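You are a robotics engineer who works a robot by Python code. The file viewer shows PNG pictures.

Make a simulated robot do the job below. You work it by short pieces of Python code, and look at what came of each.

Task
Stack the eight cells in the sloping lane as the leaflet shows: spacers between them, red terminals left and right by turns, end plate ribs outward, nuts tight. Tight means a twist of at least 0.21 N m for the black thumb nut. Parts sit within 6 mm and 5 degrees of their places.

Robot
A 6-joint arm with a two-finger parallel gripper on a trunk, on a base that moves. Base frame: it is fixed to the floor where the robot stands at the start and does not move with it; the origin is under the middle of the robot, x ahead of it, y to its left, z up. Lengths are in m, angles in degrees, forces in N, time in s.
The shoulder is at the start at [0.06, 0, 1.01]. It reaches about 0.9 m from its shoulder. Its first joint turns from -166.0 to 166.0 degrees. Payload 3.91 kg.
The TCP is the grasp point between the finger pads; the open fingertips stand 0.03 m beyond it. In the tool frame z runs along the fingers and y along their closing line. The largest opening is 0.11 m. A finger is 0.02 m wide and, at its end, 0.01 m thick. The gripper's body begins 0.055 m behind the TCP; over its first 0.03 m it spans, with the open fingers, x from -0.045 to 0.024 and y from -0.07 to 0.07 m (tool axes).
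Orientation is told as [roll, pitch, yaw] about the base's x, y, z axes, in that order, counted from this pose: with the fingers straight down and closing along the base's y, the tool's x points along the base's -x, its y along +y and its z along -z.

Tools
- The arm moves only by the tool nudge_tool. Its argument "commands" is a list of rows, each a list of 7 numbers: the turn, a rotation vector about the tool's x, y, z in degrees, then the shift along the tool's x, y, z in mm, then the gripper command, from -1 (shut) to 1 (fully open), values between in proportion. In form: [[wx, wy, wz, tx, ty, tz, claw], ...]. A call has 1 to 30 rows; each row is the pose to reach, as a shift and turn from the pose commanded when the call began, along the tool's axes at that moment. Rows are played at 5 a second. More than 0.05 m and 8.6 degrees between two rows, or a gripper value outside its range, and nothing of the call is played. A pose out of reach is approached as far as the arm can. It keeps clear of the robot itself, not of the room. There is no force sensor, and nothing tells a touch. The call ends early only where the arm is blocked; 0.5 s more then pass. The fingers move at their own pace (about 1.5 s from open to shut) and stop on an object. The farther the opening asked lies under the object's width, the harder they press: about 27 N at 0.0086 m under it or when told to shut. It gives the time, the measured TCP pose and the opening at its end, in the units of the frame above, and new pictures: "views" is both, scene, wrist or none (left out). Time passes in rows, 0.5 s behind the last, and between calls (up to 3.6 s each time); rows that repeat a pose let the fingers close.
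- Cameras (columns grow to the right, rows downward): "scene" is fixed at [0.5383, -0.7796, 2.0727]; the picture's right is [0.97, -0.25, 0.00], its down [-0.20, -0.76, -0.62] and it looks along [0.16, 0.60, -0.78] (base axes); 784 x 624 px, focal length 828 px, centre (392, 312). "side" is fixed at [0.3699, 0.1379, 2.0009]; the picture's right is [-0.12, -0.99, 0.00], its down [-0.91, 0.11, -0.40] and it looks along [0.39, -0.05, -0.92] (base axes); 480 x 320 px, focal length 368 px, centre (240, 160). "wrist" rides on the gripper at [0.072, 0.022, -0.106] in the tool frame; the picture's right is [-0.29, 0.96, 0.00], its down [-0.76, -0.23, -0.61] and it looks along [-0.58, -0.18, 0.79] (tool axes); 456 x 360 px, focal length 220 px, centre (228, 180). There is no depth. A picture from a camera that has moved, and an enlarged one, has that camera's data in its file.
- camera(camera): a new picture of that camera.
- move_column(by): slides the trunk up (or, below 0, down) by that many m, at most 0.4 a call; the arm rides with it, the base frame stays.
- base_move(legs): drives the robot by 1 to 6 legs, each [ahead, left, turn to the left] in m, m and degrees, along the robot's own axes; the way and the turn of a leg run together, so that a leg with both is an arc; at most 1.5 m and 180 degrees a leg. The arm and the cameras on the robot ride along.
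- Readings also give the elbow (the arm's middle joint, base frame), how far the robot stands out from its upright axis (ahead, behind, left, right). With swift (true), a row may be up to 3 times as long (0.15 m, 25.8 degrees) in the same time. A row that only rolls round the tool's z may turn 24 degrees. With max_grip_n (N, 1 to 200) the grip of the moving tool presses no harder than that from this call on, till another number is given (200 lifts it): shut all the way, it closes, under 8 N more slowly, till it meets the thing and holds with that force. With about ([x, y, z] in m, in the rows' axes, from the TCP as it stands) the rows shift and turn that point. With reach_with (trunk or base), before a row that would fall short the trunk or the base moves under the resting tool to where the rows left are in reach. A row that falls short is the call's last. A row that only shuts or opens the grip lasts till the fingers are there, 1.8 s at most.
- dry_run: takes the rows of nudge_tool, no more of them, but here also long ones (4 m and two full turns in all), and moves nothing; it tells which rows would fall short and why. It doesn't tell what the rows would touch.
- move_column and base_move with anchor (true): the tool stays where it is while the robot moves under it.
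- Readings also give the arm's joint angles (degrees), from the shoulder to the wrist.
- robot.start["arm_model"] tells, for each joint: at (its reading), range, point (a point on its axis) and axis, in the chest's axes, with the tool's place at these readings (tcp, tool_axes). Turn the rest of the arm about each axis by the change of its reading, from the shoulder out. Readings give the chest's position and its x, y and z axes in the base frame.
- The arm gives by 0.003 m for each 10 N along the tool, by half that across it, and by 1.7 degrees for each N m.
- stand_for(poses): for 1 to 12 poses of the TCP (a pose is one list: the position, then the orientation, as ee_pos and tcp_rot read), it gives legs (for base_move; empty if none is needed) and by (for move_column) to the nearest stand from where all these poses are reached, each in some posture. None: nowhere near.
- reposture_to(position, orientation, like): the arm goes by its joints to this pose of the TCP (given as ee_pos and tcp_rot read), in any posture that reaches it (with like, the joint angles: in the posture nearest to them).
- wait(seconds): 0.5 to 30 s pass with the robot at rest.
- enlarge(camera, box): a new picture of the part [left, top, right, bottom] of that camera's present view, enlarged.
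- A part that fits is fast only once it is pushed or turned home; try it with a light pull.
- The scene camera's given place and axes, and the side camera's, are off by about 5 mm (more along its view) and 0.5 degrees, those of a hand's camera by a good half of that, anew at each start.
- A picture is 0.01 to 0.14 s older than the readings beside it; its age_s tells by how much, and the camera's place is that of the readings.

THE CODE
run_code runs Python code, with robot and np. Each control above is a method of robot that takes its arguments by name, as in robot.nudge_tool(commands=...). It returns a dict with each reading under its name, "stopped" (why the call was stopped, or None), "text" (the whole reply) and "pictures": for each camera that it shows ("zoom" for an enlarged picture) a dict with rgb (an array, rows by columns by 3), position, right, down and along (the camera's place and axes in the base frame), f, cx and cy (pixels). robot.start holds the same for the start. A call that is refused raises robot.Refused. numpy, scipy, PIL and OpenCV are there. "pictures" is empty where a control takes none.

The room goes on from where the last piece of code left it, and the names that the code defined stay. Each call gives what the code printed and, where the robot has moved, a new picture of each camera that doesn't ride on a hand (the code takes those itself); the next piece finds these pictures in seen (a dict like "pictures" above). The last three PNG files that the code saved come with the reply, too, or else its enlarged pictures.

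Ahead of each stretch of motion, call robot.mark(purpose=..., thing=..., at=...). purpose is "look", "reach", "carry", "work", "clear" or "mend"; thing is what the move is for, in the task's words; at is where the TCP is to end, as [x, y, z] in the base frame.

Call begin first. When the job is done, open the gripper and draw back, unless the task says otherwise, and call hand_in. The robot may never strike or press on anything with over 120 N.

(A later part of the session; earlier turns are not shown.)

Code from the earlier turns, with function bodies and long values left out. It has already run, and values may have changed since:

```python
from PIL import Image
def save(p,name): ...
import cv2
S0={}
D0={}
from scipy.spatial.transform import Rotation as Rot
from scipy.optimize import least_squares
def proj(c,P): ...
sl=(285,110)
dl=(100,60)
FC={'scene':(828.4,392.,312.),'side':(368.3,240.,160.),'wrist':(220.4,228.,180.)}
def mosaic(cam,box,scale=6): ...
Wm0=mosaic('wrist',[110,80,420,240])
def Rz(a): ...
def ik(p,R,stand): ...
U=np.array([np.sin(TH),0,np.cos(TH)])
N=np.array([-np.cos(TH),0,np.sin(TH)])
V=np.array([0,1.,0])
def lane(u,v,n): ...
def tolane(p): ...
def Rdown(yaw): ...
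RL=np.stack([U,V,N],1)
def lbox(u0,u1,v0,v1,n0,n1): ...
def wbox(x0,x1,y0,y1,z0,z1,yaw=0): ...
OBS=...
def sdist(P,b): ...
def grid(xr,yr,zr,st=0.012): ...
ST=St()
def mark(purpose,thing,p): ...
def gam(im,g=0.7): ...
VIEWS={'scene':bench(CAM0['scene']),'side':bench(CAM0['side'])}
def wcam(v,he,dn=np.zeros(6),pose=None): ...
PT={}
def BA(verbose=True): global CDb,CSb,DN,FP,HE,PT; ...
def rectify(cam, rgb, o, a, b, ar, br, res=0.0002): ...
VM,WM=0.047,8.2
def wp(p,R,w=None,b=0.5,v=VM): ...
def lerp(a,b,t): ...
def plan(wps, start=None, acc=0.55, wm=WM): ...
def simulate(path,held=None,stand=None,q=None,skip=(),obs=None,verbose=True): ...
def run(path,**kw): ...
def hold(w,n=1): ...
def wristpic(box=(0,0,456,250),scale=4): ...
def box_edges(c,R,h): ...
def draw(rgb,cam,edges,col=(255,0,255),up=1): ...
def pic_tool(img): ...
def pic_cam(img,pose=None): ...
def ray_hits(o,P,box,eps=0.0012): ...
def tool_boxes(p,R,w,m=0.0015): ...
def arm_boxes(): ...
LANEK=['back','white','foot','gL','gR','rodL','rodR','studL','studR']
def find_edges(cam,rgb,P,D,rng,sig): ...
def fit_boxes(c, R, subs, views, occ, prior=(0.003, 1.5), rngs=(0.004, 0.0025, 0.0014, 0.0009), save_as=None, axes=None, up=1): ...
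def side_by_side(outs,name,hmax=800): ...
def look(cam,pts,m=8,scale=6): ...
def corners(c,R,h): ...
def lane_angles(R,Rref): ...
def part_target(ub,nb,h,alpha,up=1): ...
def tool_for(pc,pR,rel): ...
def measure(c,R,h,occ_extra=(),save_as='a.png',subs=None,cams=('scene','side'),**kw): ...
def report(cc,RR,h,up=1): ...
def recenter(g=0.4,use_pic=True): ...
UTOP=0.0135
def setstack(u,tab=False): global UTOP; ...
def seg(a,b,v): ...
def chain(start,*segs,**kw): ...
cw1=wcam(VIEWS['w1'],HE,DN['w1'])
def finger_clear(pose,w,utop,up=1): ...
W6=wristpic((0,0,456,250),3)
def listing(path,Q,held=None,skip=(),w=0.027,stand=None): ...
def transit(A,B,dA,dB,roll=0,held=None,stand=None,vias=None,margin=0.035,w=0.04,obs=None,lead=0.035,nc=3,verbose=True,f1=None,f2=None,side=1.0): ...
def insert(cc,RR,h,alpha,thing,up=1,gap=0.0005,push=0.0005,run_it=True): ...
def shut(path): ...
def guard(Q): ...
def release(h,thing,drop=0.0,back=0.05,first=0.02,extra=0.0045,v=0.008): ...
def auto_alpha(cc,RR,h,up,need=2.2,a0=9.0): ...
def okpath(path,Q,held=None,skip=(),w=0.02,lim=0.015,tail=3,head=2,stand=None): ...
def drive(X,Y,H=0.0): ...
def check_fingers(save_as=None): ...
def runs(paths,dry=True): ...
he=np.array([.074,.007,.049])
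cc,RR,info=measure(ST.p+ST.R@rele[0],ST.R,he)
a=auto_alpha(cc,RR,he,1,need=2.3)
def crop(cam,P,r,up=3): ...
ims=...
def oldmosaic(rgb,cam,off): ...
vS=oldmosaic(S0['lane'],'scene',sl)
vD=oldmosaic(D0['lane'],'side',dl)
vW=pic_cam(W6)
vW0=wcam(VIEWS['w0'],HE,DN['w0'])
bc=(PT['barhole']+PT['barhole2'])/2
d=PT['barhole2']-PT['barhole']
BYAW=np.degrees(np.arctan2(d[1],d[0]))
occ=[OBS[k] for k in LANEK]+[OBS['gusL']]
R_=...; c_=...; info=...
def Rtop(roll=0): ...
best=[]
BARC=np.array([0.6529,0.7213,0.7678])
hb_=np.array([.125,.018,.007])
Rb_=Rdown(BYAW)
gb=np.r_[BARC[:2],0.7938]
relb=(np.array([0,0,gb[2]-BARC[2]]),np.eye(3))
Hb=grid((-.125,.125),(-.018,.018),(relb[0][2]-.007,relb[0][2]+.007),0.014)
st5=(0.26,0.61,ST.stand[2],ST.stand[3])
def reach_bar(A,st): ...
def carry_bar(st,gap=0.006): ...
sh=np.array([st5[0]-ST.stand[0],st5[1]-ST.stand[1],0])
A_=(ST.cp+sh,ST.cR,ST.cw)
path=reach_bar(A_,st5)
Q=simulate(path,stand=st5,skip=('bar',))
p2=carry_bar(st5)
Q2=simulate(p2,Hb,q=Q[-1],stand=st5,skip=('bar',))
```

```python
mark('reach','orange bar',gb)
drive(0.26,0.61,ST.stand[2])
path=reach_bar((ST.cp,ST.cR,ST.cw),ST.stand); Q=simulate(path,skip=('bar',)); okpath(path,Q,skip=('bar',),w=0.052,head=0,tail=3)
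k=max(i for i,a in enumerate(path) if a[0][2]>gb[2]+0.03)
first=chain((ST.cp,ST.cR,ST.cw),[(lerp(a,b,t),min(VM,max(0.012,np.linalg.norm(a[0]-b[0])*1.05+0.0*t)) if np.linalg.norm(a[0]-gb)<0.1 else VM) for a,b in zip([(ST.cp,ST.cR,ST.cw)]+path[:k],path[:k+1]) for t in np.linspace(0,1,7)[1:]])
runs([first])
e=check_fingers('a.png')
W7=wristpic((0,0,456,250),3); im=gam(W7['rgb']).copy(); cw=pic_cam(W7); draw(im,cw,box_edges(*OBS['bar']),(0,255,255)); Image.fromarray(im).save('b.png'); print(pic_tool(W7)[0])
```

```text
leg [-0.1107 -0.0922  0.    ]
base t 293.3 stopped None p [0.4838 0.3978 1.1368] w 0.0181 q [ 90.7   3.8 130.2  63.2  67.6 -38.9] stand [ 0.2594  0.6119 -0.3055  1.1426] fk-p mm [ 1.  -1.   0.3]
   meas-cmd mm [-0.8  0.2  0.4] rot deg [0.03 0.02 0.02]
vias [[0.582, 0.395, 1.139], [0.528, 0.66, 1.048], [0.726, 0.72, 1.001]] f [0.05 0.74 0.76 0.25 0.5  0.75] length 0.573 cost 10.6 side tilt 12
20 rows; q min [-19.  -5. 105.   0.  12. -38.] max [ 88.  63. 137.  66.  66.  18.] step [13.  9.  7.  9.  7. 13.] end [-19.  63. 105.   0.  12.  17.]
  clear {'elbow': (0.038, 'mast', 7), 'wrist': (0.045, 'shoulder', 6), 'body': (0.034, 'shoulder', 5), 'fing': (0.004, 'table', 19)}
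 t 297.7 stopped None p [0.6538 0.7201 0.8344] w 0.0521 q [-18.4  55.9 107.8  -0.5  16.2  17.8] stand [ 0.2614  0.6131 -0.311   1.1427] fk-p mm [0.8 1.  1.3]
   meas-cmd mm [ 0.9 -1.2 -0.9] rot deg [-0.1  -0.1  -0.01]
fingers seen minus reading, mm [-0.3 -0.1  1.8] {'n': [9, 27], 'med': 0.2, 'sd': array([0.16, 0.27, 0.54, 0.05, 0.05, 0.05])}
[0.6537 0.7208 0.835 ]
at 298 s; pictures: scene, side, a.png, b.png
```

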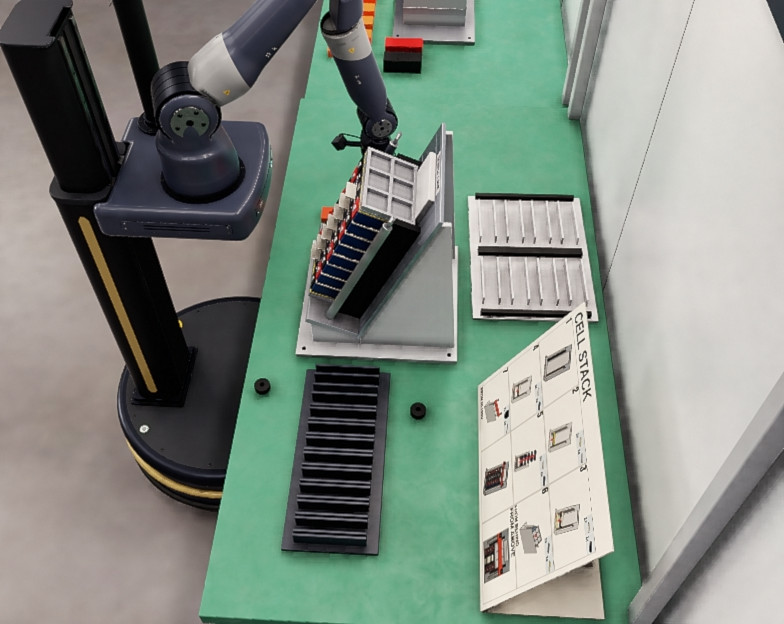

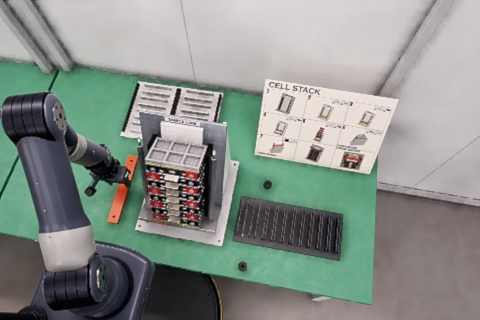

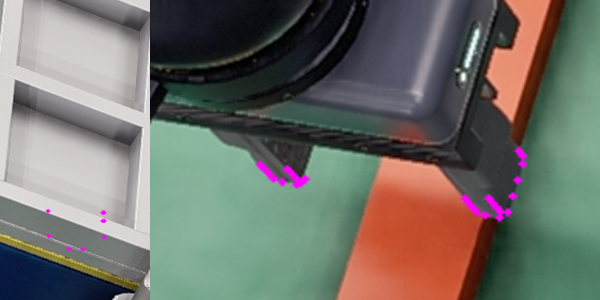

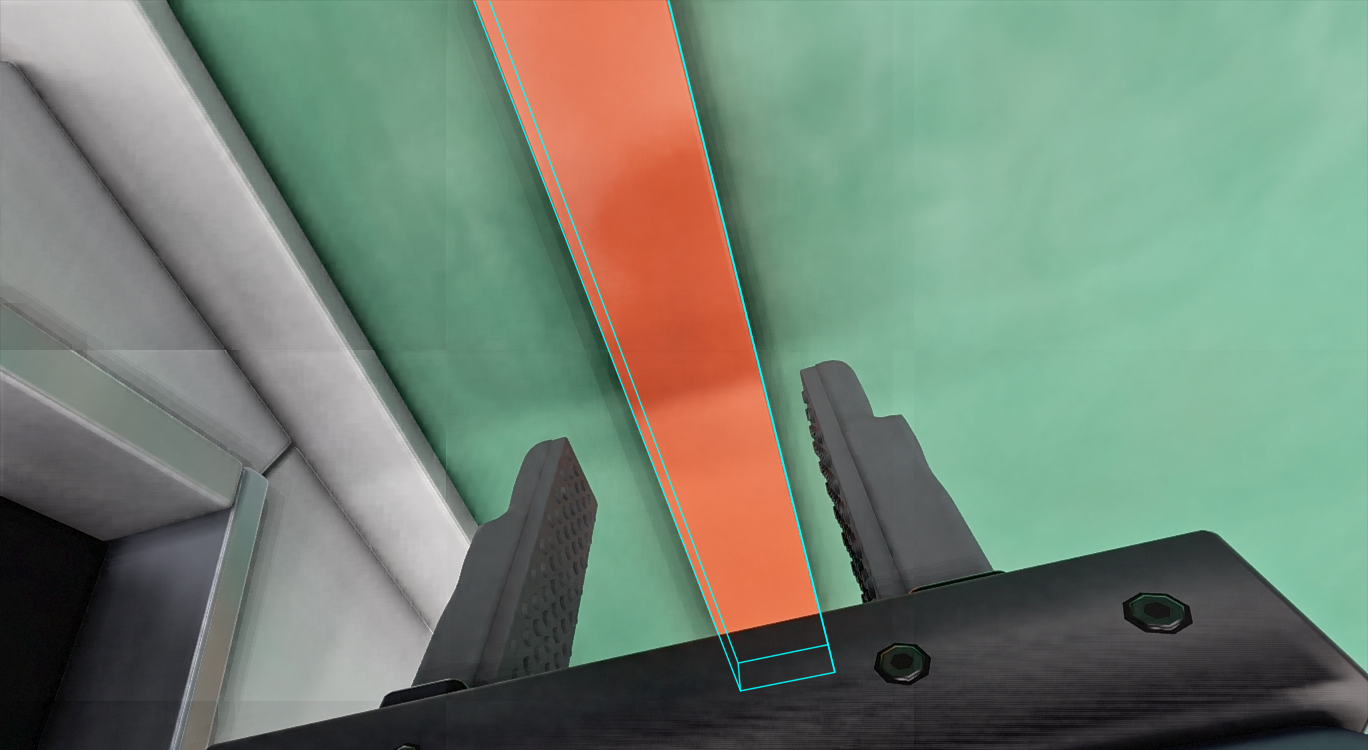

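```python
recenter(0.6)
runs([shut(plan([wp(gb+[0,0,0.015],Rb_,0.052,b=0.05,v=0.02),wp(gb,Rb_,0.052,v=0.01)]))]); assert 0.033<ST.w<0.037
OBS.pop('bar')
p2=carry_bar(ST.stand,gap=0.007); Q2=simulate(p2,Hb); okpath(p2,Q2,Hb,w=0.036,head=1,tail=2)
mark('carry','orange bar',tool_for(lane(0.279,0,0.051),Rtop(),relb)[0]); runs([p2])
def measure_bar(c,R,**kw):
    vs=[look(k,corners(c,R,hb_+0.01),8) for k in('scene','side')]
    occ=tool_boxes(ST.p,ST.R,ST.w)+arm_boxes()+[OBS['back'],OBS['white']]
    cc,RR,info=fit_boxes(c,R,[((0,0,0),hb_-0.0001)],vs,occ,save_as='a.png',**kw); print(info)
    print('holes (bottom) u,v,n',[np.round(tolane(cc+RR@[s*.105,0,.007])*1000,2) for s in(1,-1)],'rot',lane_angles(RR,Rtop())); return cc,RR,vs
cc,RR,vs=measure_bar(ST.p+ST.R@relb[0],ST.R)
```

```text
t 299.6 stopped None p [0.6524 0.7211 0.7944] w 0.0356 q [-18.4  62.9 105.4   0.3  11.7  16.9] stand [ 0.2614  0.6131 -0.311   1.1427] fk-p mm [0.8 0.3 0.7]
   meas-cmd mm [-0.5 -0.2  0.6] rot deg [ 0.    0.   -0.01]
vias [[0.744, 0.772, 1.095], [0.624, 0.723, 1.193], [0.704, 0.595, 1.193]] f [0.34 0.45 0.86 0.25 0.5  0.75] length 0.633 cost 16.4 side tilt 5
19 rows; q min [-21.  17.  67.  -6.  13.  17.] max [ 14.  61. 108.   0. 102.  76.] step [ 6.  6.  5.  1. 10.  6.] end [14. 35. 71. -6. 97. 76.]
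  clear {'fing': (0.019, 'table', 0), 'held': (0.006, 'studL', 18)}
 t 304.0 stopped None p [0.7206 0.4861 1.1456] w 0.0356 q [14.4 35.2 71.3 -5.8 96.7 75.7] stand [ 0.2616  0.6131 -0.311   1.1425] fk-p mm [0.5 0.5 0. ]
   meas-cmd mm [-0.4 -1.5  0.6] rot deg [ 0.2  -0.35  0.1 ]
{'n': [125, 151], 'med': 0.09, 'sd': array([0.12, 0.08, 0.09, 0.06, 0.16, 0.07])}
holes (bottom) u,v,n [array([306.79, 102.62,  52.01]), array([ 305.8 , -107.37,   51.46])] rot [ 0.15 -0.74 -0.27]
at 304 s; pictures: scene, side
```

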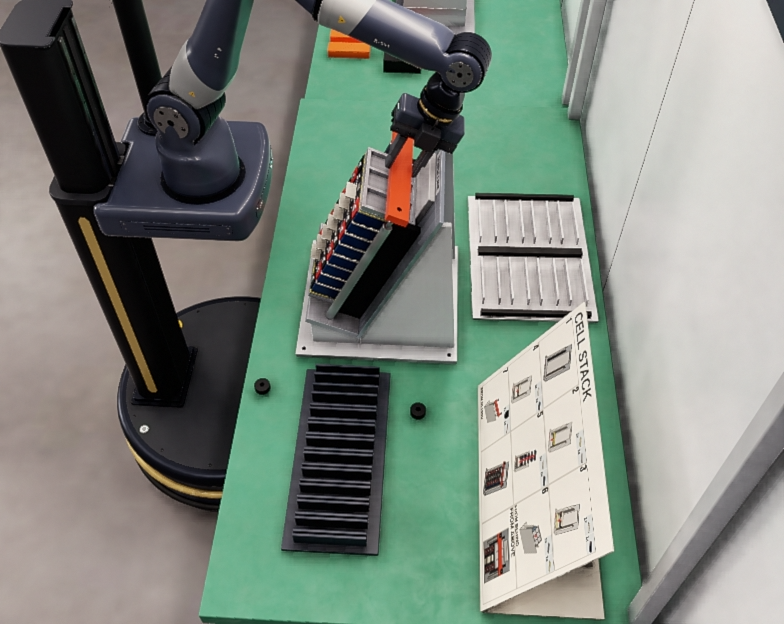

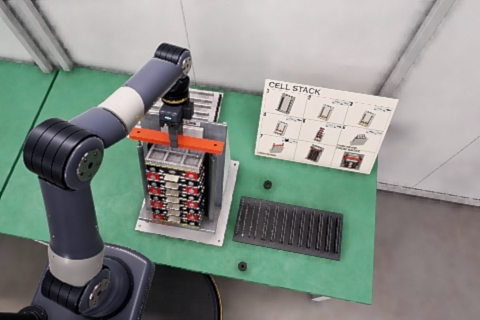

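```python
def circ(c,a,b,r,n=24):
    t=np.linspace(0,2*np.pi,n+1); P=c+r*(np.cos(t)[:,None]*a+np.sin(t)[:,None]*b); return list(zip(P[:-1],P[1:]))
STUD={'L':np.array([0.1052,0.0509]),'R':np.array([-0.1051,0.0512])}
def stud_edges(s):
    v,n=STUD[s]; return circ(lane(.2997,v,n),V,N,.0029)+circ(lane(.2975,v,n),V,N,.004)+circ(lane(.272,v,n),V,N,.008)
def panel(cam,P,r,edgesets,up=3,g=0.7):
    v=look(cam,[P],r); im=np.ascontiguousarray(cv2.resize(gam(v['rgb'],g),None,fx=up,fy=up,interpolation=cv2.INTER_CUBIC))
    for e,col in edgesets: draw(im,v,e,col,up)
    return im
be=box_edges(cc,RR,hb_)+[e for s in(1,-1) for e in circ(cc+RR@[s*.105,0,-.007],RR[:,0],RR[:,1],.0045)]
ims=[panel('scene',lane(.3,-.105,.051),22,[(be,(0,255,255)),(stud_edges('R'),(255,0,255))],2.4),panel('side',lane(.3,.105,.051),14,[(be,(0,255,255)),(stud_edges('L'),(255,0,255))],3.6),panel('side',lane(.3,-.105,.051),14,[(be,(0,255,255)),(stud_edges('R'),(255,0,255))],3.6)]
side_by_side(ims,'b.png',610)
```

```text
at 304 s; pictures: b.png
```

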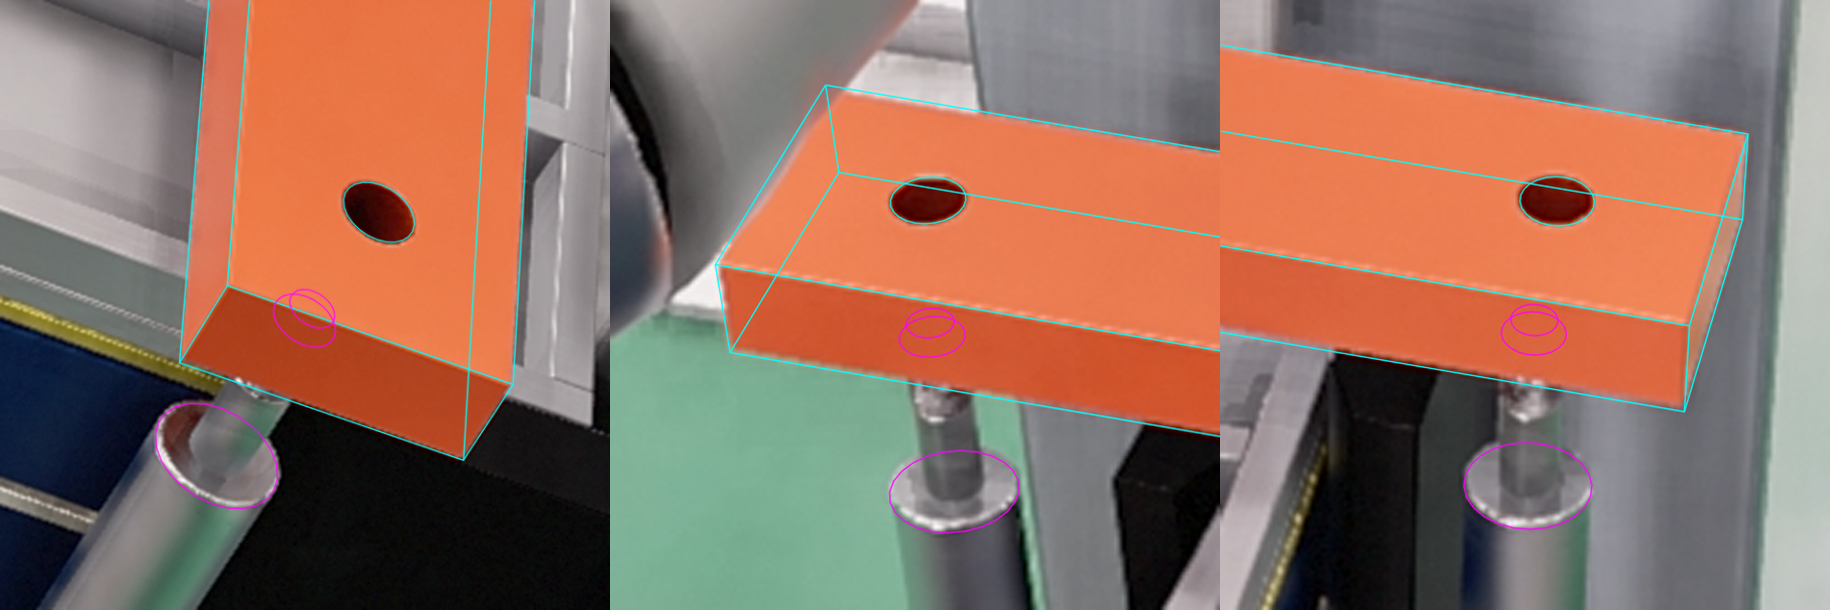

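```python
def bar_target(ub): return lane(ub+0.007,0.00005,0.05105),Rot.from_rotvec(U*np.radians(-0.06)).as_matrix()@Rot.from_rotvec(V*np.radians(-0.2)).as_matrix()@Rtop()
print([np.round(tolane(bar_target(.3)[0]+bar_target(.3)[1]@[s*.105,0,.007])*1000,2) for s in(1,-1)])
rel=(ST.cR.T@(cc-ST.cp),ST.cR.T@RR)
t1=tool_for(*bar_target(0.302),rel)
run(plan([wp(*t1,v=0.003)]))
cc,RR,vs=measure_bar(ST.cp+ST.cR@rel[0],ST.cR@rel[1])
```

```text
[array([300.  , 105.05,  50.92]), array([ 300.  , -104.95,   51.14])]
 t 305.4 stopped None p [0.7218 0.4893 1.1399] w 0.0356 q [13.7 35.8 71.4 -6.2 96.9 76.5] stand [ 0.2616  0.6131 -0.311   1.1425] fk-p mm [-0.6  1.1  1.4]
   meas-cmd mm [ 1.6 -0.8 -0.7] rot deg [-0.07  0.21  0.18]
{'n': [136, 156], 'med': 0.1, 'sd': array([0.11, 0.08, 0.08, 0.06, 0.16, 0.07])}
holes (bottom) u,v,n [array([302.26, 105.91,  50.64]), array([ 303.08, -104.09,   50.9 ])] rot [-0.07  0.26  0.22]
at 305 s; pictures: scene, side
```

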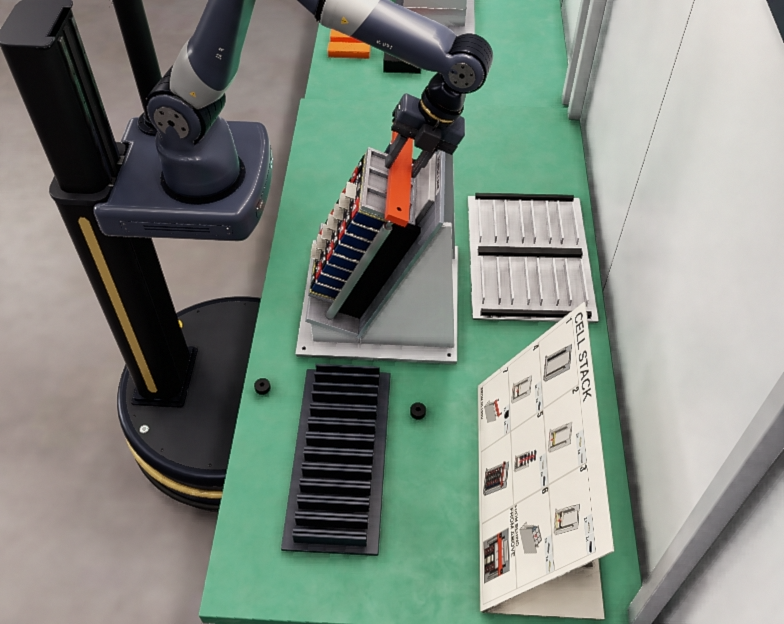

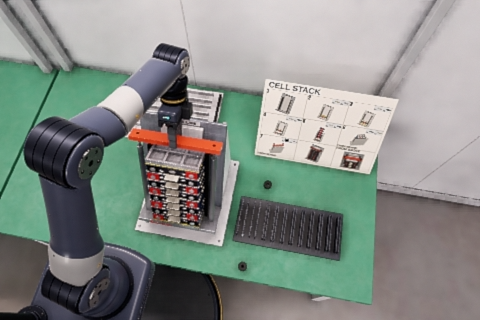

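```python
rel=(ST.cR.T@(cc-ST.cp),ST.cR.T@RR)
p_a=ST.cp-0.0006*V+0.0002*N-0.0015*U; p_b=p_a-0.008*U
run(plan([wp(p_a,ST.cR,b=0.01,v=0.002),wp(p_b,ST.cR,v=0.003)]))
cc,RR,vs=measure_bar(ST.cp+ST.cR@rel[0],ST.cR@rel[1],rngs=(0.007,0.004,0.0025,0.0014,0.0009),prior=(0.005,2))
```

```text
t 306.5 stopped None p [0.7153 0.4891 1.1324] w 0.0356 q [13.9 35.7 73.2 -6.3 95.2 76.5] stand [ 0.2616  0.6131 -0.311   1.1425] fk-p mm [1.  0.6 0. ]
   meas-cmd mm [-0.8 -0.4  0.3] rot deg [-0.07  0.21  0.18]
{'n': [127, 154], 'med': 0.11, 'sd': array([0.11, 0.09, 0.09, 0.06, 0.16, 0.07])}
holes (bottom) u,v,n [array([292.39, 105.33,  51.6 ]), array([ 293.04, -104.67,   51.71])] rot [-0.03  0.35  0.18]
at 307 s; pictures: scene, side
```

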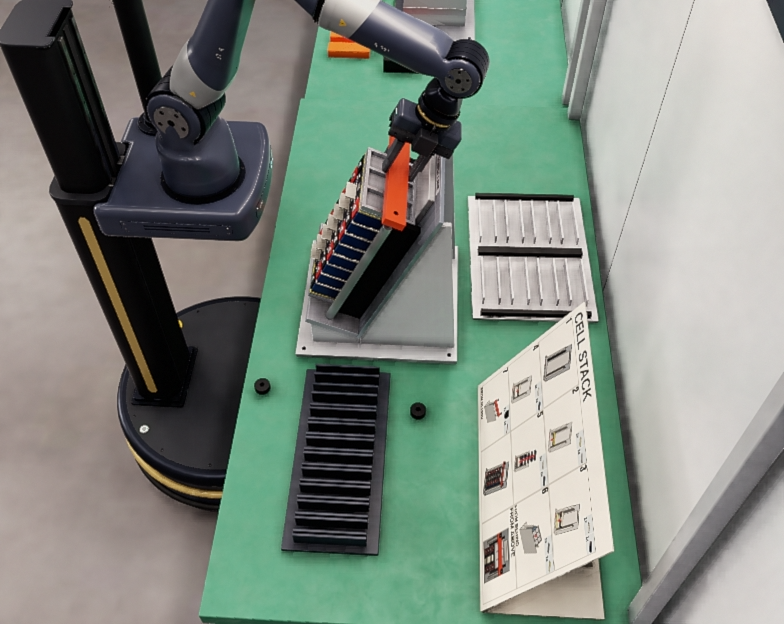

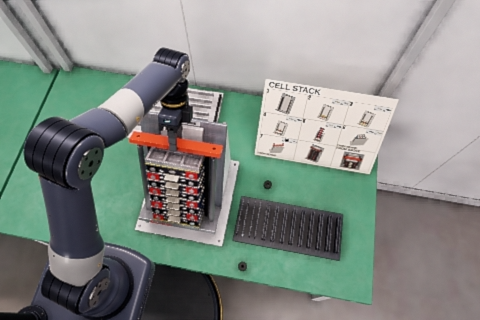

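```python
run(plan([wp(ST.cp-0.0215*U-0.0004*N-0.0002*V,ST.cR,v=0.006)]))
cc,RR,vs=measure_bar(lane(0.279,0,0.051),Rtop(),rngs=(0.006,0.004,0.0025,0.0014,0.0009),prior=(0.005,2))
be=box_edges(cc,RR,hb_)
ims=[panel('scene',lane(.28,-.105,.051),22,[],2.4),panel('side',lane(.28,.105,.051),14,[],3.6),panel('side',lane(.28,-.105,.051),14,[],3.6)]
side_by_side(ims,'b.png',610)
```

```text
t 307.5 stopped None p [0.7086 0.4887 1.1151] w 0.0356 q [14.2 35.9 76.1 -6.3 92.  76.6] stand [ 0.2615  0.6131 -0.311   1.1426] fk-p mm [0.8 0.5 0.1]
   meas-cmd mm [ 0.8 -0.7  2.8] rot deg [0.13 0.01 0.18]
{'n': [125, 151], 'med': 0.08, 'sd': array([0.1 , 0.18, 0.08, 0.06, 0.14, 0.07])}
holes (bottom) u,v,n [array([273.97, 102.87,  50.56]), array([ 275.6 , -107.12,   51.38])] rot [-0.23  0.04  0.45]
at 308 s; pictures: scene, side, b.png
```

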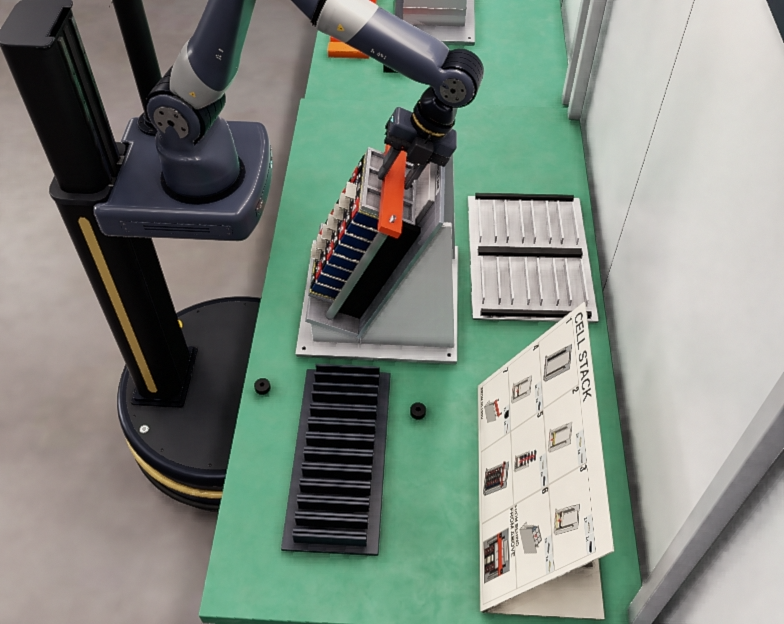

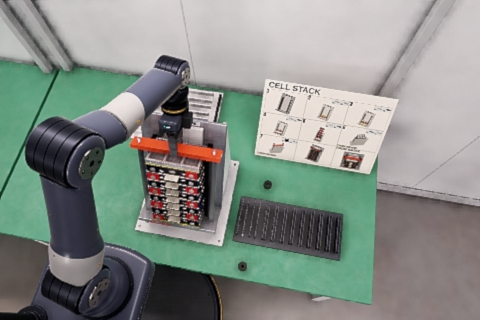

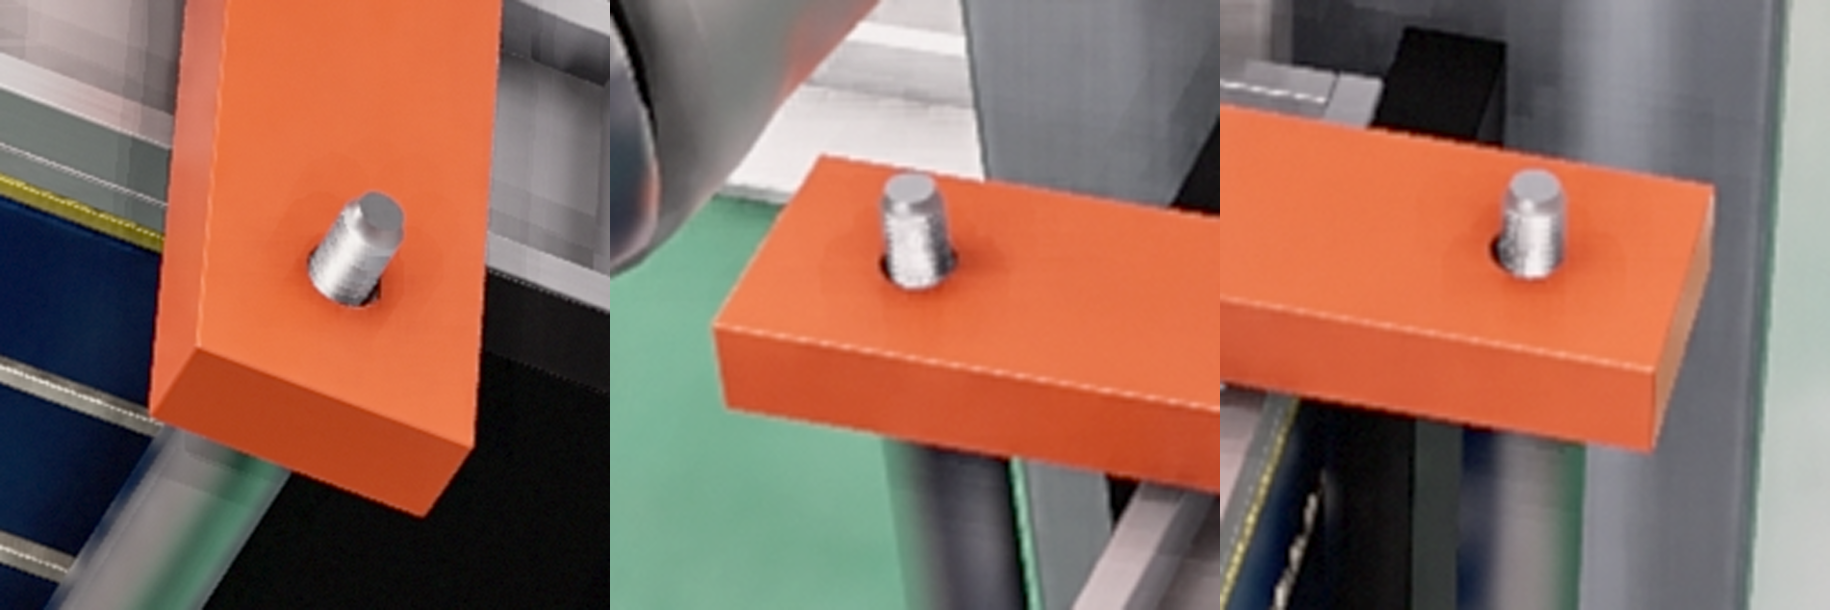

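```python
for u0 in (0.272,0.274):
    cc,RR,vs=measure_bar(lane(u0+0.007,0.0003,0.0511),Rtop(),rngs=(0.002,0.0014,0.0009),prior=((0.002,0.0003,0.0003),0.5))
be=box_edges(cc,RR,hb_)+[e for s in(1,-1) for e in circ(cc+RR@[s*.105,0,-.007],RR[:,0],RR[:,1],.0045)]
ims=[panel('scene',lane(.28,-.105,.051),22,[(be,(0,255,255)),(stud_edges('R'),(255,0,255))],2.4),panel('side',lane(.28,.105,.051),14,[(be,(0,255,255)),(stud_edges('L'),(255,0,255))],3.6),panel('side',lane(.28,-.105,.051),14,[(be,(0,255,255)),(stud_edges('R'),(255,0,255))],3.6)]
side_by_side(ims,'b.png',610)
W8=wristpic((0,0,456,250),3); save(W8,'c.png'); print(tolane(pic_tool(W8)[0]),tolane(ST.p),tolane(ST.cp))
```

```text
{'n': [111, 158], 'med': 0.09, 'sd': array([0.1 , 0.08, 0.08, 0.07, 0.14, 0.08])}
holes (bottom) u,v,n [array([274.18, 105.22,  50.72]), array([ 275.39, -104.77,   51.24])] rot [-0.14  0.02  0.33]
{'n': [111, 158], 'med': 0.08, 'sd': array([0.1 , 0.08, 0.08, 0.07, 0.13, 0.08])}
holes (bottom) u,v,n [array([274.18, 105.22,  50.71]), array([ 275.39, -104.78,   51.25])] rot [-0.15  0.01  0.33]
[0.3066 0.0017 0.051 ] [0.3073 0.0011 0.0503] [0.3044 0.0018 0.05  ]
at 308 s; pictures: b.png, c.png
```

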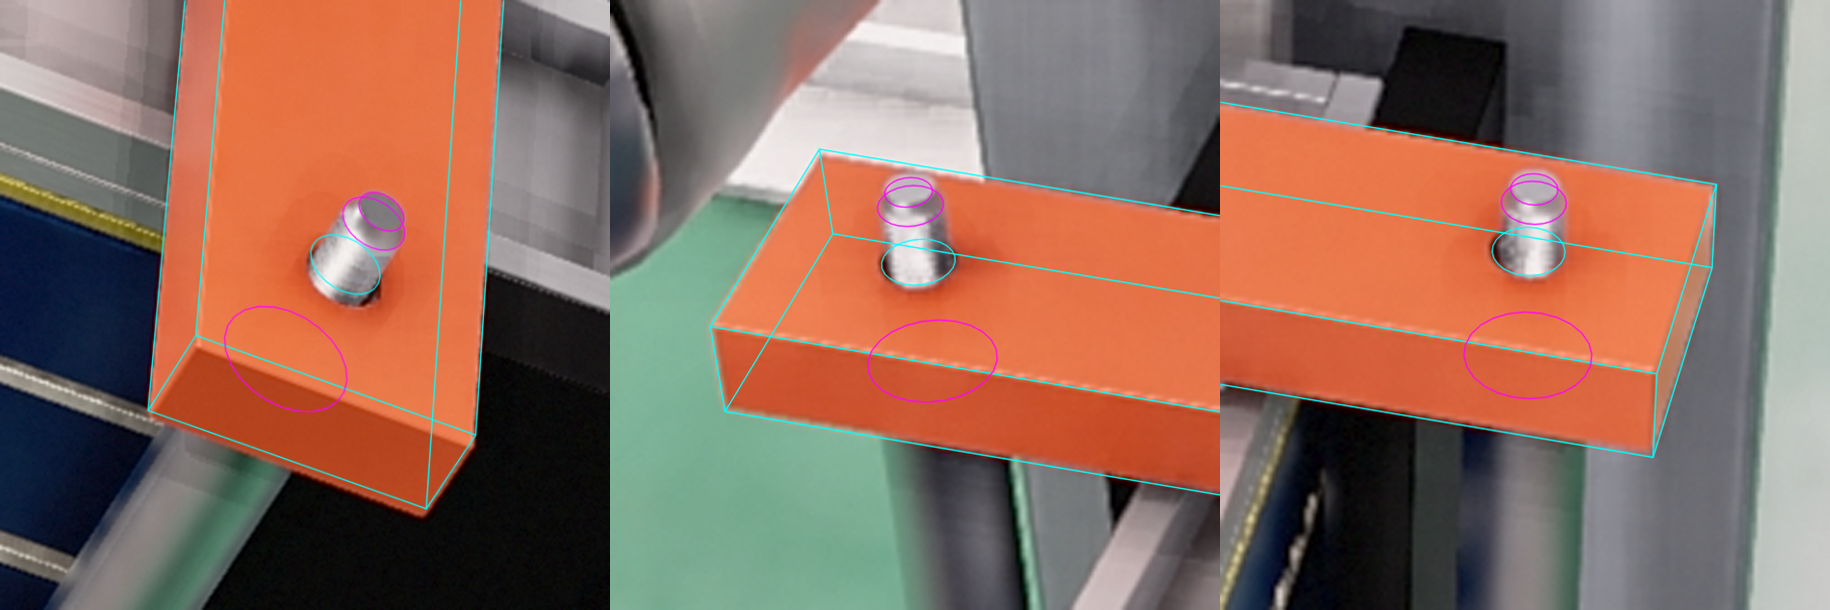

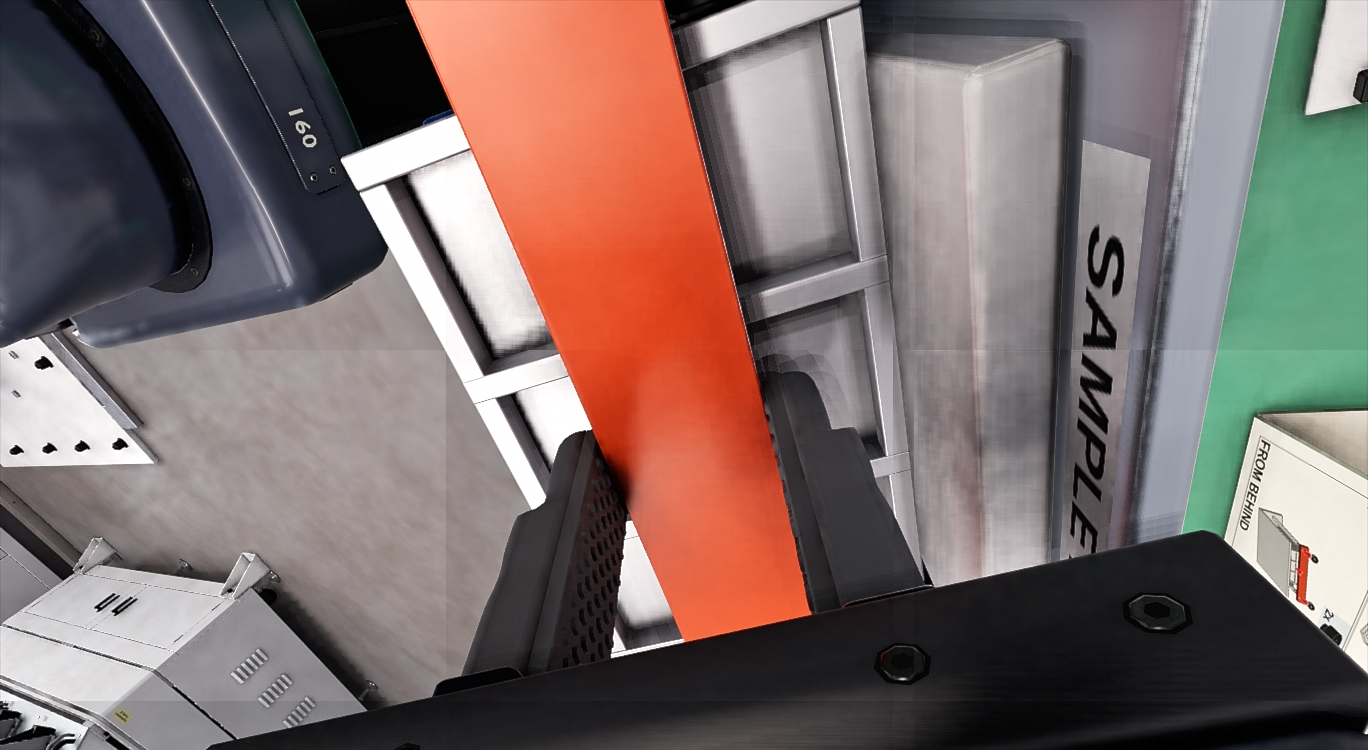

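```python
out=ST.cp+0.05*U
mark('clear','orange bar',out)
run(hold(0.05)+plan([wp(out,ST.cR,0.05,v=0.02)],start=(ST.cp,ST.cR,0.05)))
cc,RR,vs=measure_bar(lane(0.2733+0.007,0.0,0.0508),Rtop(),rngs=(0.0025,0.0014,0.0009),prior=((0.002,0.0004,0.0004),0.5))
OBS['bar']=lbox(.273,.288,-.125,.125,.033,.069)
ims=[]; NUT={}
for k in('nutA','nutB'):
    v=look('scene',[PT[k]],16); v2=look('side',[PT[k]],10)
    for vv in(v,v2):
        im,s,t=rectify(vv,gam(vv['rgb'],0.5),PT[k],[1,0,0],[0,-1,0],(-.022,.022),(-.022,.022),0.0001); im=np.ascontiguousarray(im)
        cv2.circle(im,(220,220),150,(255,0,255),1); ims.append(im)
side_by_side(ims,'b.png',440)
```

```text
t 309.0 stopped None p [0.7272 0.488  1.1587] w 0.0499 q [ 13.6  35.8  68.2  -6.1 100.   76.2] stand [ 0.2614  0.6132 -0.311   1.1425] fk-p mm [0.9 2.1 0. ]
   meas-cmd mm [-1.  -1.4  0.8] rot deg [0.03 0.01 0.18]
{'n': [185, 191], 'med': 0.1, 'sd': array([0.07, 0.09, 0.05, 0.04, 0.12, 0.05])}
holes (bottom) u,v,n [array([273.84, 105.31,  50.41]), array([ 273.2 , -104.69,   50.49])] rot [-0.02 -0.55 -0.18]
at 309 s; pictures: scene, side, b.png
```

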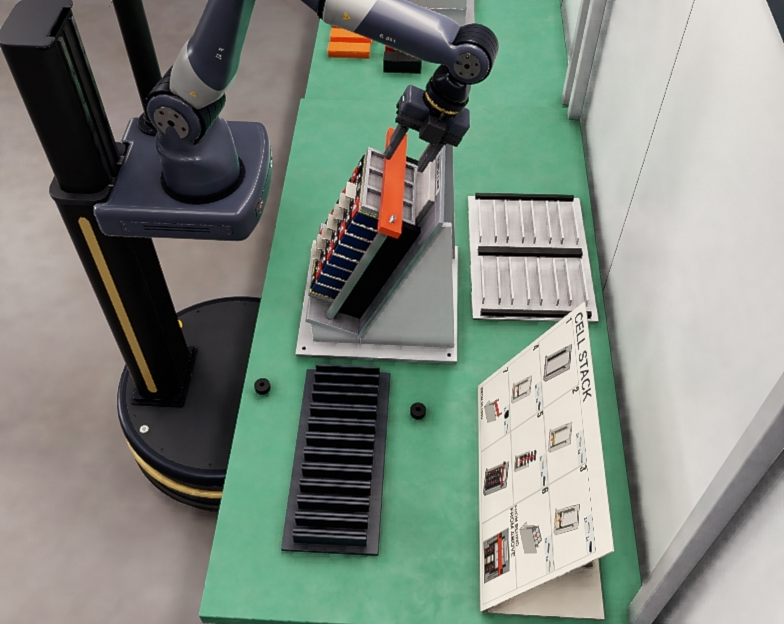

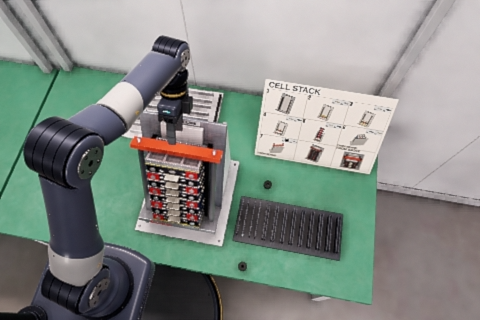

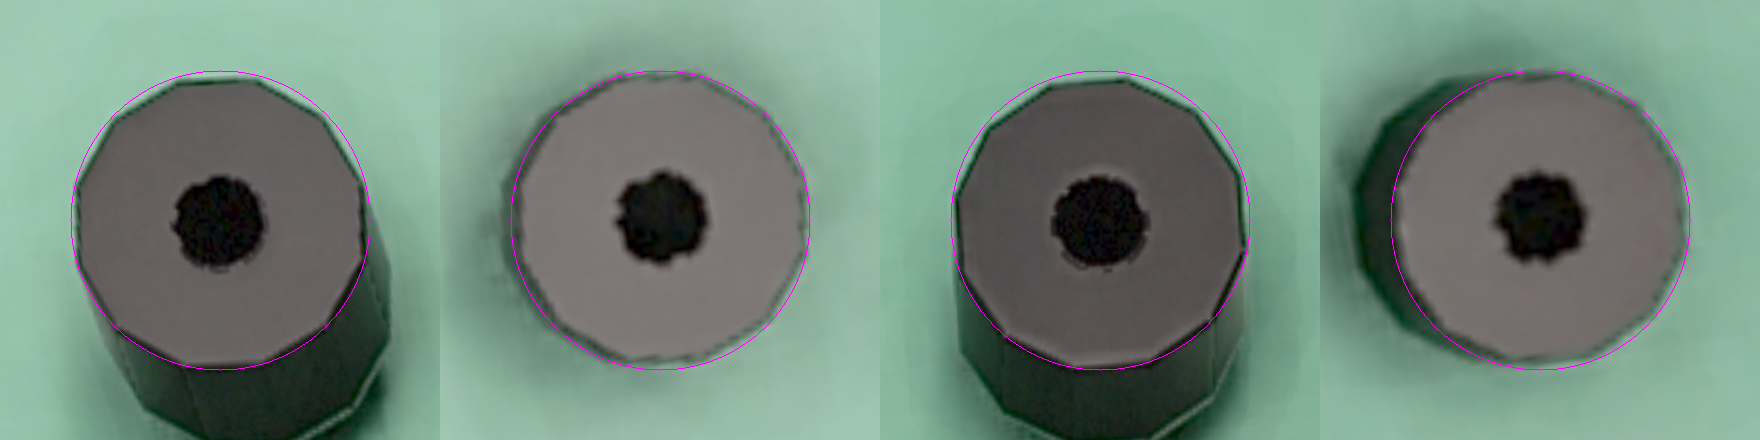

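```python
STUD={'L':np.array([0.1052,0.0508]),'R':np.array([-0.1050,0.0511])}; UTIP=0.300; UBAR=0.2875
OBS['studL']=lbox(.272,.301,.101,.109,.047,.055); OBS['studR']=lbox(.272,.301,-.109,-.101,.047,.055)
NH=0.0185; NDEP=0.0135
reln=(np.array([0,0,0.03-NDEP]),np.eye(3))   # nut frame: origin at its top face, z down its axis
Hn=grid((-.015,.015),(-.015,.015),(reln[0][2],reln[0][2]+NH),0.015)
NY={'nutA':2.0,'nutB':6.0}
def nut_grasp(k): return np.r_[PT[k][:2],0.7793+0.03-NDEP]
def nut_target(s,ub,roll): return lane(ub+NH,*STUD[s]),Rot.from_rotvec(V*np.radians(-0.2)).as_matrix()@Rtop(roll)
def reach_nut(k,Rg,vias,roll=0,w=0.045):
    g=nut_grasp(k); A=(ST.cp,ST.cR,ST.cw); B=(g+[0,0,0.045],Rg,w)
    T=transit(A,B,U*0.6-V*0.5+N*0.6,(0,0,-1),vias=vias,w=max(w,ST.cw),roll=roll,lead=0.025)
    T=[(a,min(v,0.018+0.3*np.linalg.norm(a[0]-B[0]))) for a,v in T]
    return chain(A,T),g
def carry_nut(k,s,Rg,roll,vias,start=None,troll=0):
    g=nut_grasp(k); A0=start or (g,Rg,0.0); A=(A0[0]+[0,0,0.02],A0[1],0.0); hov=tool_for(*nut_target(s,UTIP+0.005,roll),reln); B=(hov[0]+0.015*U,hov[1],0.0)
    T=transit(A,B,(0,0,1),-U,held=Hn,vias=vias,w=0.029,lead=0.025,roll=troll)
    return chain(A0,seg(A0,A,0.03),T,seg(B,(hov[0],hov[1],0.0),0.01),acc=0.45)
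recenter(0.6)
Rg=Rdown(NY['nutA'])
path,g=reach_nut('nutA',Rg,[[0.66,0.40,1.17],[0.55,0.29,1.08],[0.48,0.26,0.94]]); Q=simulate(path); listing(path,Q,w=0.045)
p2=carry_nut('nutA','R',Rg,-180,[[0.50,0.27,0.98],[0.60,0.30,1.13],[0.70,0.35,1.20]]); Q2=simulate(p2,Hn,q=Q[-1]); listing(p2,Q2,Hn,w=0.029)
```

```text
vias [[0.628, 0.362, 1.21], [0.579, 0.323, 1.08], [0.53, 0.268, 0.98]] f [0.25 0.5  0.77 0.25 0.5  0.75] length 0.555 cost 6.0 side tilt 5
15 rows; q min [ 15.  24.  69. -14.  21. -70.] max [ 67.  56. 104.   0. 100.  74.] step [ 5.  5.  5.  3.  9. 13.] end [ 67.  56. 102.   0.  21. -70.]
  clear {'body': (0.045, 'bar', 6), 'fing': (0.03, 'white', 0)}
[0.719 0.478 1.169] [ 15.  34.  69.  -7. 100.  74.] ('fing', (0.032, 'white'))
[0.696 0.447 1.181] [19. 31. 72. -9. 99. 64.] ('fing', (0.044, 'bar'))
[0.667 0.412 1.185] [ 24.  27.  76. -11.  96.  52.] ('fing', (0.04, 'bar'))
[0.641 0.382 1.179] [ 29.  25.  80. -13.  91.  40.] ('fing', (0.04, 'bar'))
[0.618 0.357 1.16 ] [ 34.  24.  84. -14.  84.  29.] ('fing', (0.042, 'stack'))
[0.598 0.338 1.129] [ 38.  24.  89. -14.  76.  19.] ('fing', (0.052, 'bar'))
[0.582 0.323 1.091] [ 41.  26.  94. -14.  67.   9.] ('body', (0.045, 'bar'))
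[0.566 0.308 1.055] [ 45.  28.  98. -13.  58.  -2.] ('body', (0.054, 'bar'))
[0.549 0.293 1.021] [ 50.  32. 100. -12.  50. -13.] ('body', (0.072, 'bar'))
[0.531 0.28  0.986] [ 54.  35. 102. -10.  43. -25.] ('body', (0.089, 'rodR'))
[0.511 0.271 0.948] [ 58.  40. 103.  -8.  36. -39.] ('fing', (0.092, 'foot'))
[0.491 0.265 0.91 ] [ 62.  46. 104.  -5.  30. -52.] ('fing', (0.083, 'foot'))
[0.477 0.262 0.879] [ 65.  50. 103.  -2.  26. -62.] ('fing', (0.072, 'rackbase'))
[0.468 0.26  0.855] [ 67.  54. 103.  -1.  23. -68.] ('fing', (0.064, 'rackbase'))
[0.466 0.26  0.841] [ 67.  56. 102.   0.  21. -70.] ('fing', (0.051, 'table'))
vias [[0.554, 0.228, 0.965], [0.601, 0.311, 1.027], [0.657, 0.315, 1.205]] f [0.38 0.53 0.79 0.25 0.5  0.75] length 0.521 cost 7.7 side tilt 5
16 rows; q min [  25.   34.   58.  -10.   18. -115.] max [ 67.  61. 101.   0. 103. -70.] step [4. 5. 7. 2. 9. 5.] end [  25.   41.   62.  -10.   99. -115.]
  clear {'fing': (0.009, 'studR', 15), 'held': (0.004, 'studR', 15)}
[0.466 0.26  0.811] [ 67.  61. 101.   0.  18. -70.] ('held', (0.016, 'table'))
[0.475 0.257 0.844] [ 66.  56. 101.  -1.  24. -71.] ('held', (0.046, 'rackbase'))
[0.496 0.252 0.88 ] [ 63.  52.  98.  -3.  33. -74.] ('held', (0.054, 'rackbase'))
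[0.517 0.249 0.912] [ 60.  49.  94.  -4.  42. -78.] ('held', (0.08, 'rackbase'))
[0.538 0.25  0.942] [ 57.  47.  91.  -5.  49. -82.] ('fing', (0.106, 'foot'))
[0.561 0.258 0.973] [ 54.  44.  88.  -5.  57. -86.] ('body', (0.099, 'bar'))
[0.583 0.278 1.007] [ 49.  41.  87.  -6.  63. -89.] ('body', (0.072, 'bar'))
[0.602 0.297 1.044] [ 45.  38.  85.  -6.  70. -92.] ('body', (0.05, 'bar'))
[0.618 0.308 1.084] [ 42.  35.  81.  -7.  78. -95.] ('body', (0.054, 'bar'))
[0.636 0.315 1.125] [  40.   34.   75.   -7.   86. -100.] ('held', (0.049, 'bar'))
[0.659 0.326 1.161] [  36.   35.   68.   -8.   94. -105.] ('held', (0.035, 'bar'))
[0.686 0.343 1.18 ] [  32.   36.   63.   -9.  100. -109.] ('held', (0.037, 'bar'))
[0.715 0.365 1.181] [  28.   39.   58.  -10.  103. -113.] ('held', (0.035, 'studR'))
[0.729 0.382 1.165] [  25.   41.   58.  -10.  102. -115.] ('held', (0.025, 'studR'))
[0.725 0.383 1.153] [  25.   41.   61.  -10.  100. -115.] ('held', (0.013, 'studR'))
[0.721 0.383 1.145] [  25.   41.   62.  -10.   99. -115.] ('held', (0.004, 'studR'))
at 309 s; pictures: none, as the robot has not moved
```

```python
def nut_model(collar=True):
    P=[];D=[];A=[];B=[]; R0=0.015; ap=R0*np.cos(np.pi/12); hh=0.0125
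    nrm=lambda a:np.array([np.cos(a),np.sin(a),0])
    for i in range(12):
        a=np.radians(30*i); n=nrm(a); t=np.array([-n[1],n[0],0])
        for s in(-.0022,0,.0022):
            P+=[n*ap+t*s,n*ap+t*s+[0,0,hh]]; D+=[t,t]; A+=[n,n]; B+=[[0,0,-1],[0,0,1]]
        for z in(.002,.005,.0075,.0105): P.append(nrm(a+np.pi/12)*R0+[0,0,z]); D.append([0,0,1]); A.append(n); B.append(nrm(a+np.pi/6))
    for a in np.radians(np.arange(0,360,20)): n=nrm(a); P.append(n*0.0044); D.append([-n[1],n[0],0]); A.append([0,0,-1]); B.append([0,0,-1])
    return [np.array(v,float) for v in(P,D,A,B)]
NM=nut_model()
def fit_nut(c,R,views,occ,prior=(0.002,1.0),rngs=(0.0025,0.0015,0.0009),axes=None,save_as=None,spin=8):
    Pl,Dl,N1,N2=NM; A=RL if axes is None else axes; x=np.zeros(6)
    pose=lambda x:(c+A@x[:3],R@Rot.from_rotvec(x[3:]).as_matrix())
    pr=np.r_[np.broadcast_to(prior[0],3),np.radians([prior[1],prior[1],spin])]; imgs=[np.sqrt(v['rgb'].astype(np.float32)/255)*255 for v in views]
    top=(N2[:,2]==-1)
    for rg in rngs:
        cc,RR=pose(x); P=cc+Pl@RR.T; M=[]
        for v,im in zip(views,imgs):
            to=v['position']-P; dist=np.linalg.norm(to,axis=1); to/=dist[:,None]; a=(to*(N1@RR.T)).sum(1); b=(to*(N2@RR.T)).sum(1)
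            vis=((a*b<0)|(top&(b>0.05)))
            for bx in occ:
                if sdist(v['position'][None],bx)[0]>0: vis&=~ray_hits(v['position'],P,bx,0.0003)
            ii=np.where(vis)[0]
            if not len(ii): continue
            px=v['f']/np.median(dist[ii]); q,n,ok=find_edges(v,im,P[ii],Dl[ii]@RR.T,max(2.5,rg*px),max(2,rg*px*0.7)); M.append((v,ii[ok],q[ok],n[ok],px))
        def res(x):
            cc,RR=pose(x); return np.concatenate([((proj(v,cc+Pl[ii]@RR.T)-q)*n).sum(1)/px/max(0.00025,rg/6) for v,ii,q,n,px in M]+[x/pr])
        sol=least_squares(res,x,loss='cauchy',x_scale=1e-3); x=sol.x
    cc,RR=pose(x); cov=np.linalg.inv(sol.jac.T@sol.jac); info=dict(n=[len(m[1]) for m in M],med=round(float(np.median(np.abs(sol.fun))*0.25),2),sd=np.round(np.sqrt(np.diag(cov))*np.r_[[1000]*3,[57.3]*3],2),rot=np.round(np.degrees(x[3:]),1))
    if save_as:
        outs=[]
        for v,ii,q,n,px in M:
            up=560/v['rgb'].shape[0]; im=np.ascontiguousarray(cv2.resize(gam(v['rgb'],0.55),None,fx=up,fy=up,interpolation=cv2.INTER_CUBIC))
            for a in proj(v,cc+Pl[ii]@RR.T)*up: cv2.circle(im,(int((a[0]-.5)*16),int((a[1]-.5)*16)),24,(255,0,255),-1,cv2.LINE_AA,4)
            outs.append(im)
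        side_by_side(outs,save_as,560)
    return cc,RR,info
def wrist_on(P,r,scale=6,pose=None):
    c=pic_cam(robot.camera(camera='wrist')['pictures']['wrist'],pose); uv=proj(c,np.array(P))
    m=mosaic('wrist',[max(0,uv[0]-r),max(0,uv[1]-r),min(456,uv[0]+r),min(360,uv[1]+r)],scale); v=pic_cam(m,pose); v['rgb']=m['rgb']; return v
def finger_boxes(p,R,w,m=0.0006): return [(p+R@[0,s*(w/2+.0075),-0.012],R,np.array([.01,.0075,.0425])+m) for s in(1,-1)]+tool_boxes(p,R,w)[2:]
def nut_in_tool(k,Rg,save_as='a.png'):
    c=ST.R.T@(PT[k]-ST.p); I=(np.zeros(3),np.eye(3)); v=wrist_on(c+[0,0,.005],32,pose=I)
    # height is known from the bench; the wrist picture gives the side offset
    cc,RR,info=fit_nut(c,np.eye(3),[v],finger_boxes(*I,ST.w),prior=((0.003,0.003,0.0012),0.3),axes=np.eye(3),rngs=(0.003,0.002,0.0012,0.0008),save_as=save_as); print('nut in tool',np.round(cc*1000,1),'expected',np.round(c*1000,1),info); return cc,RR
guard(Q); mark('reach','thumb nut',g); runs([path])
cn,Rn=nut_in_tool('nutA',Rg)
```

```text
t 313.0 stopped None p [0.4672 0.2588 0.8406] w 0.0455 q [ 67.   56.2 102.5  -0.1  21.4 -69.1] stand [ 0.2609  0.611  -0.311   1.1429] fk-p mm [-0.1  1.7  0.8]
   meas-cmd mm [ 1.5 -1.1 -0.2] rot deg [ 0.1  0.1 -0.2]
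nut in tool [-0.4 -0.5 64.5] expected [ 1.3  1.  61.3] {'n': [80], 'med': 0.1, 'sd': array([0.19, 0.08, 0.49, 0.29, 0.55, 1.19]), 'rot': array([0.1, 2.3, 1.3])}
at 313 s; pictures: scene, side, a.png
```

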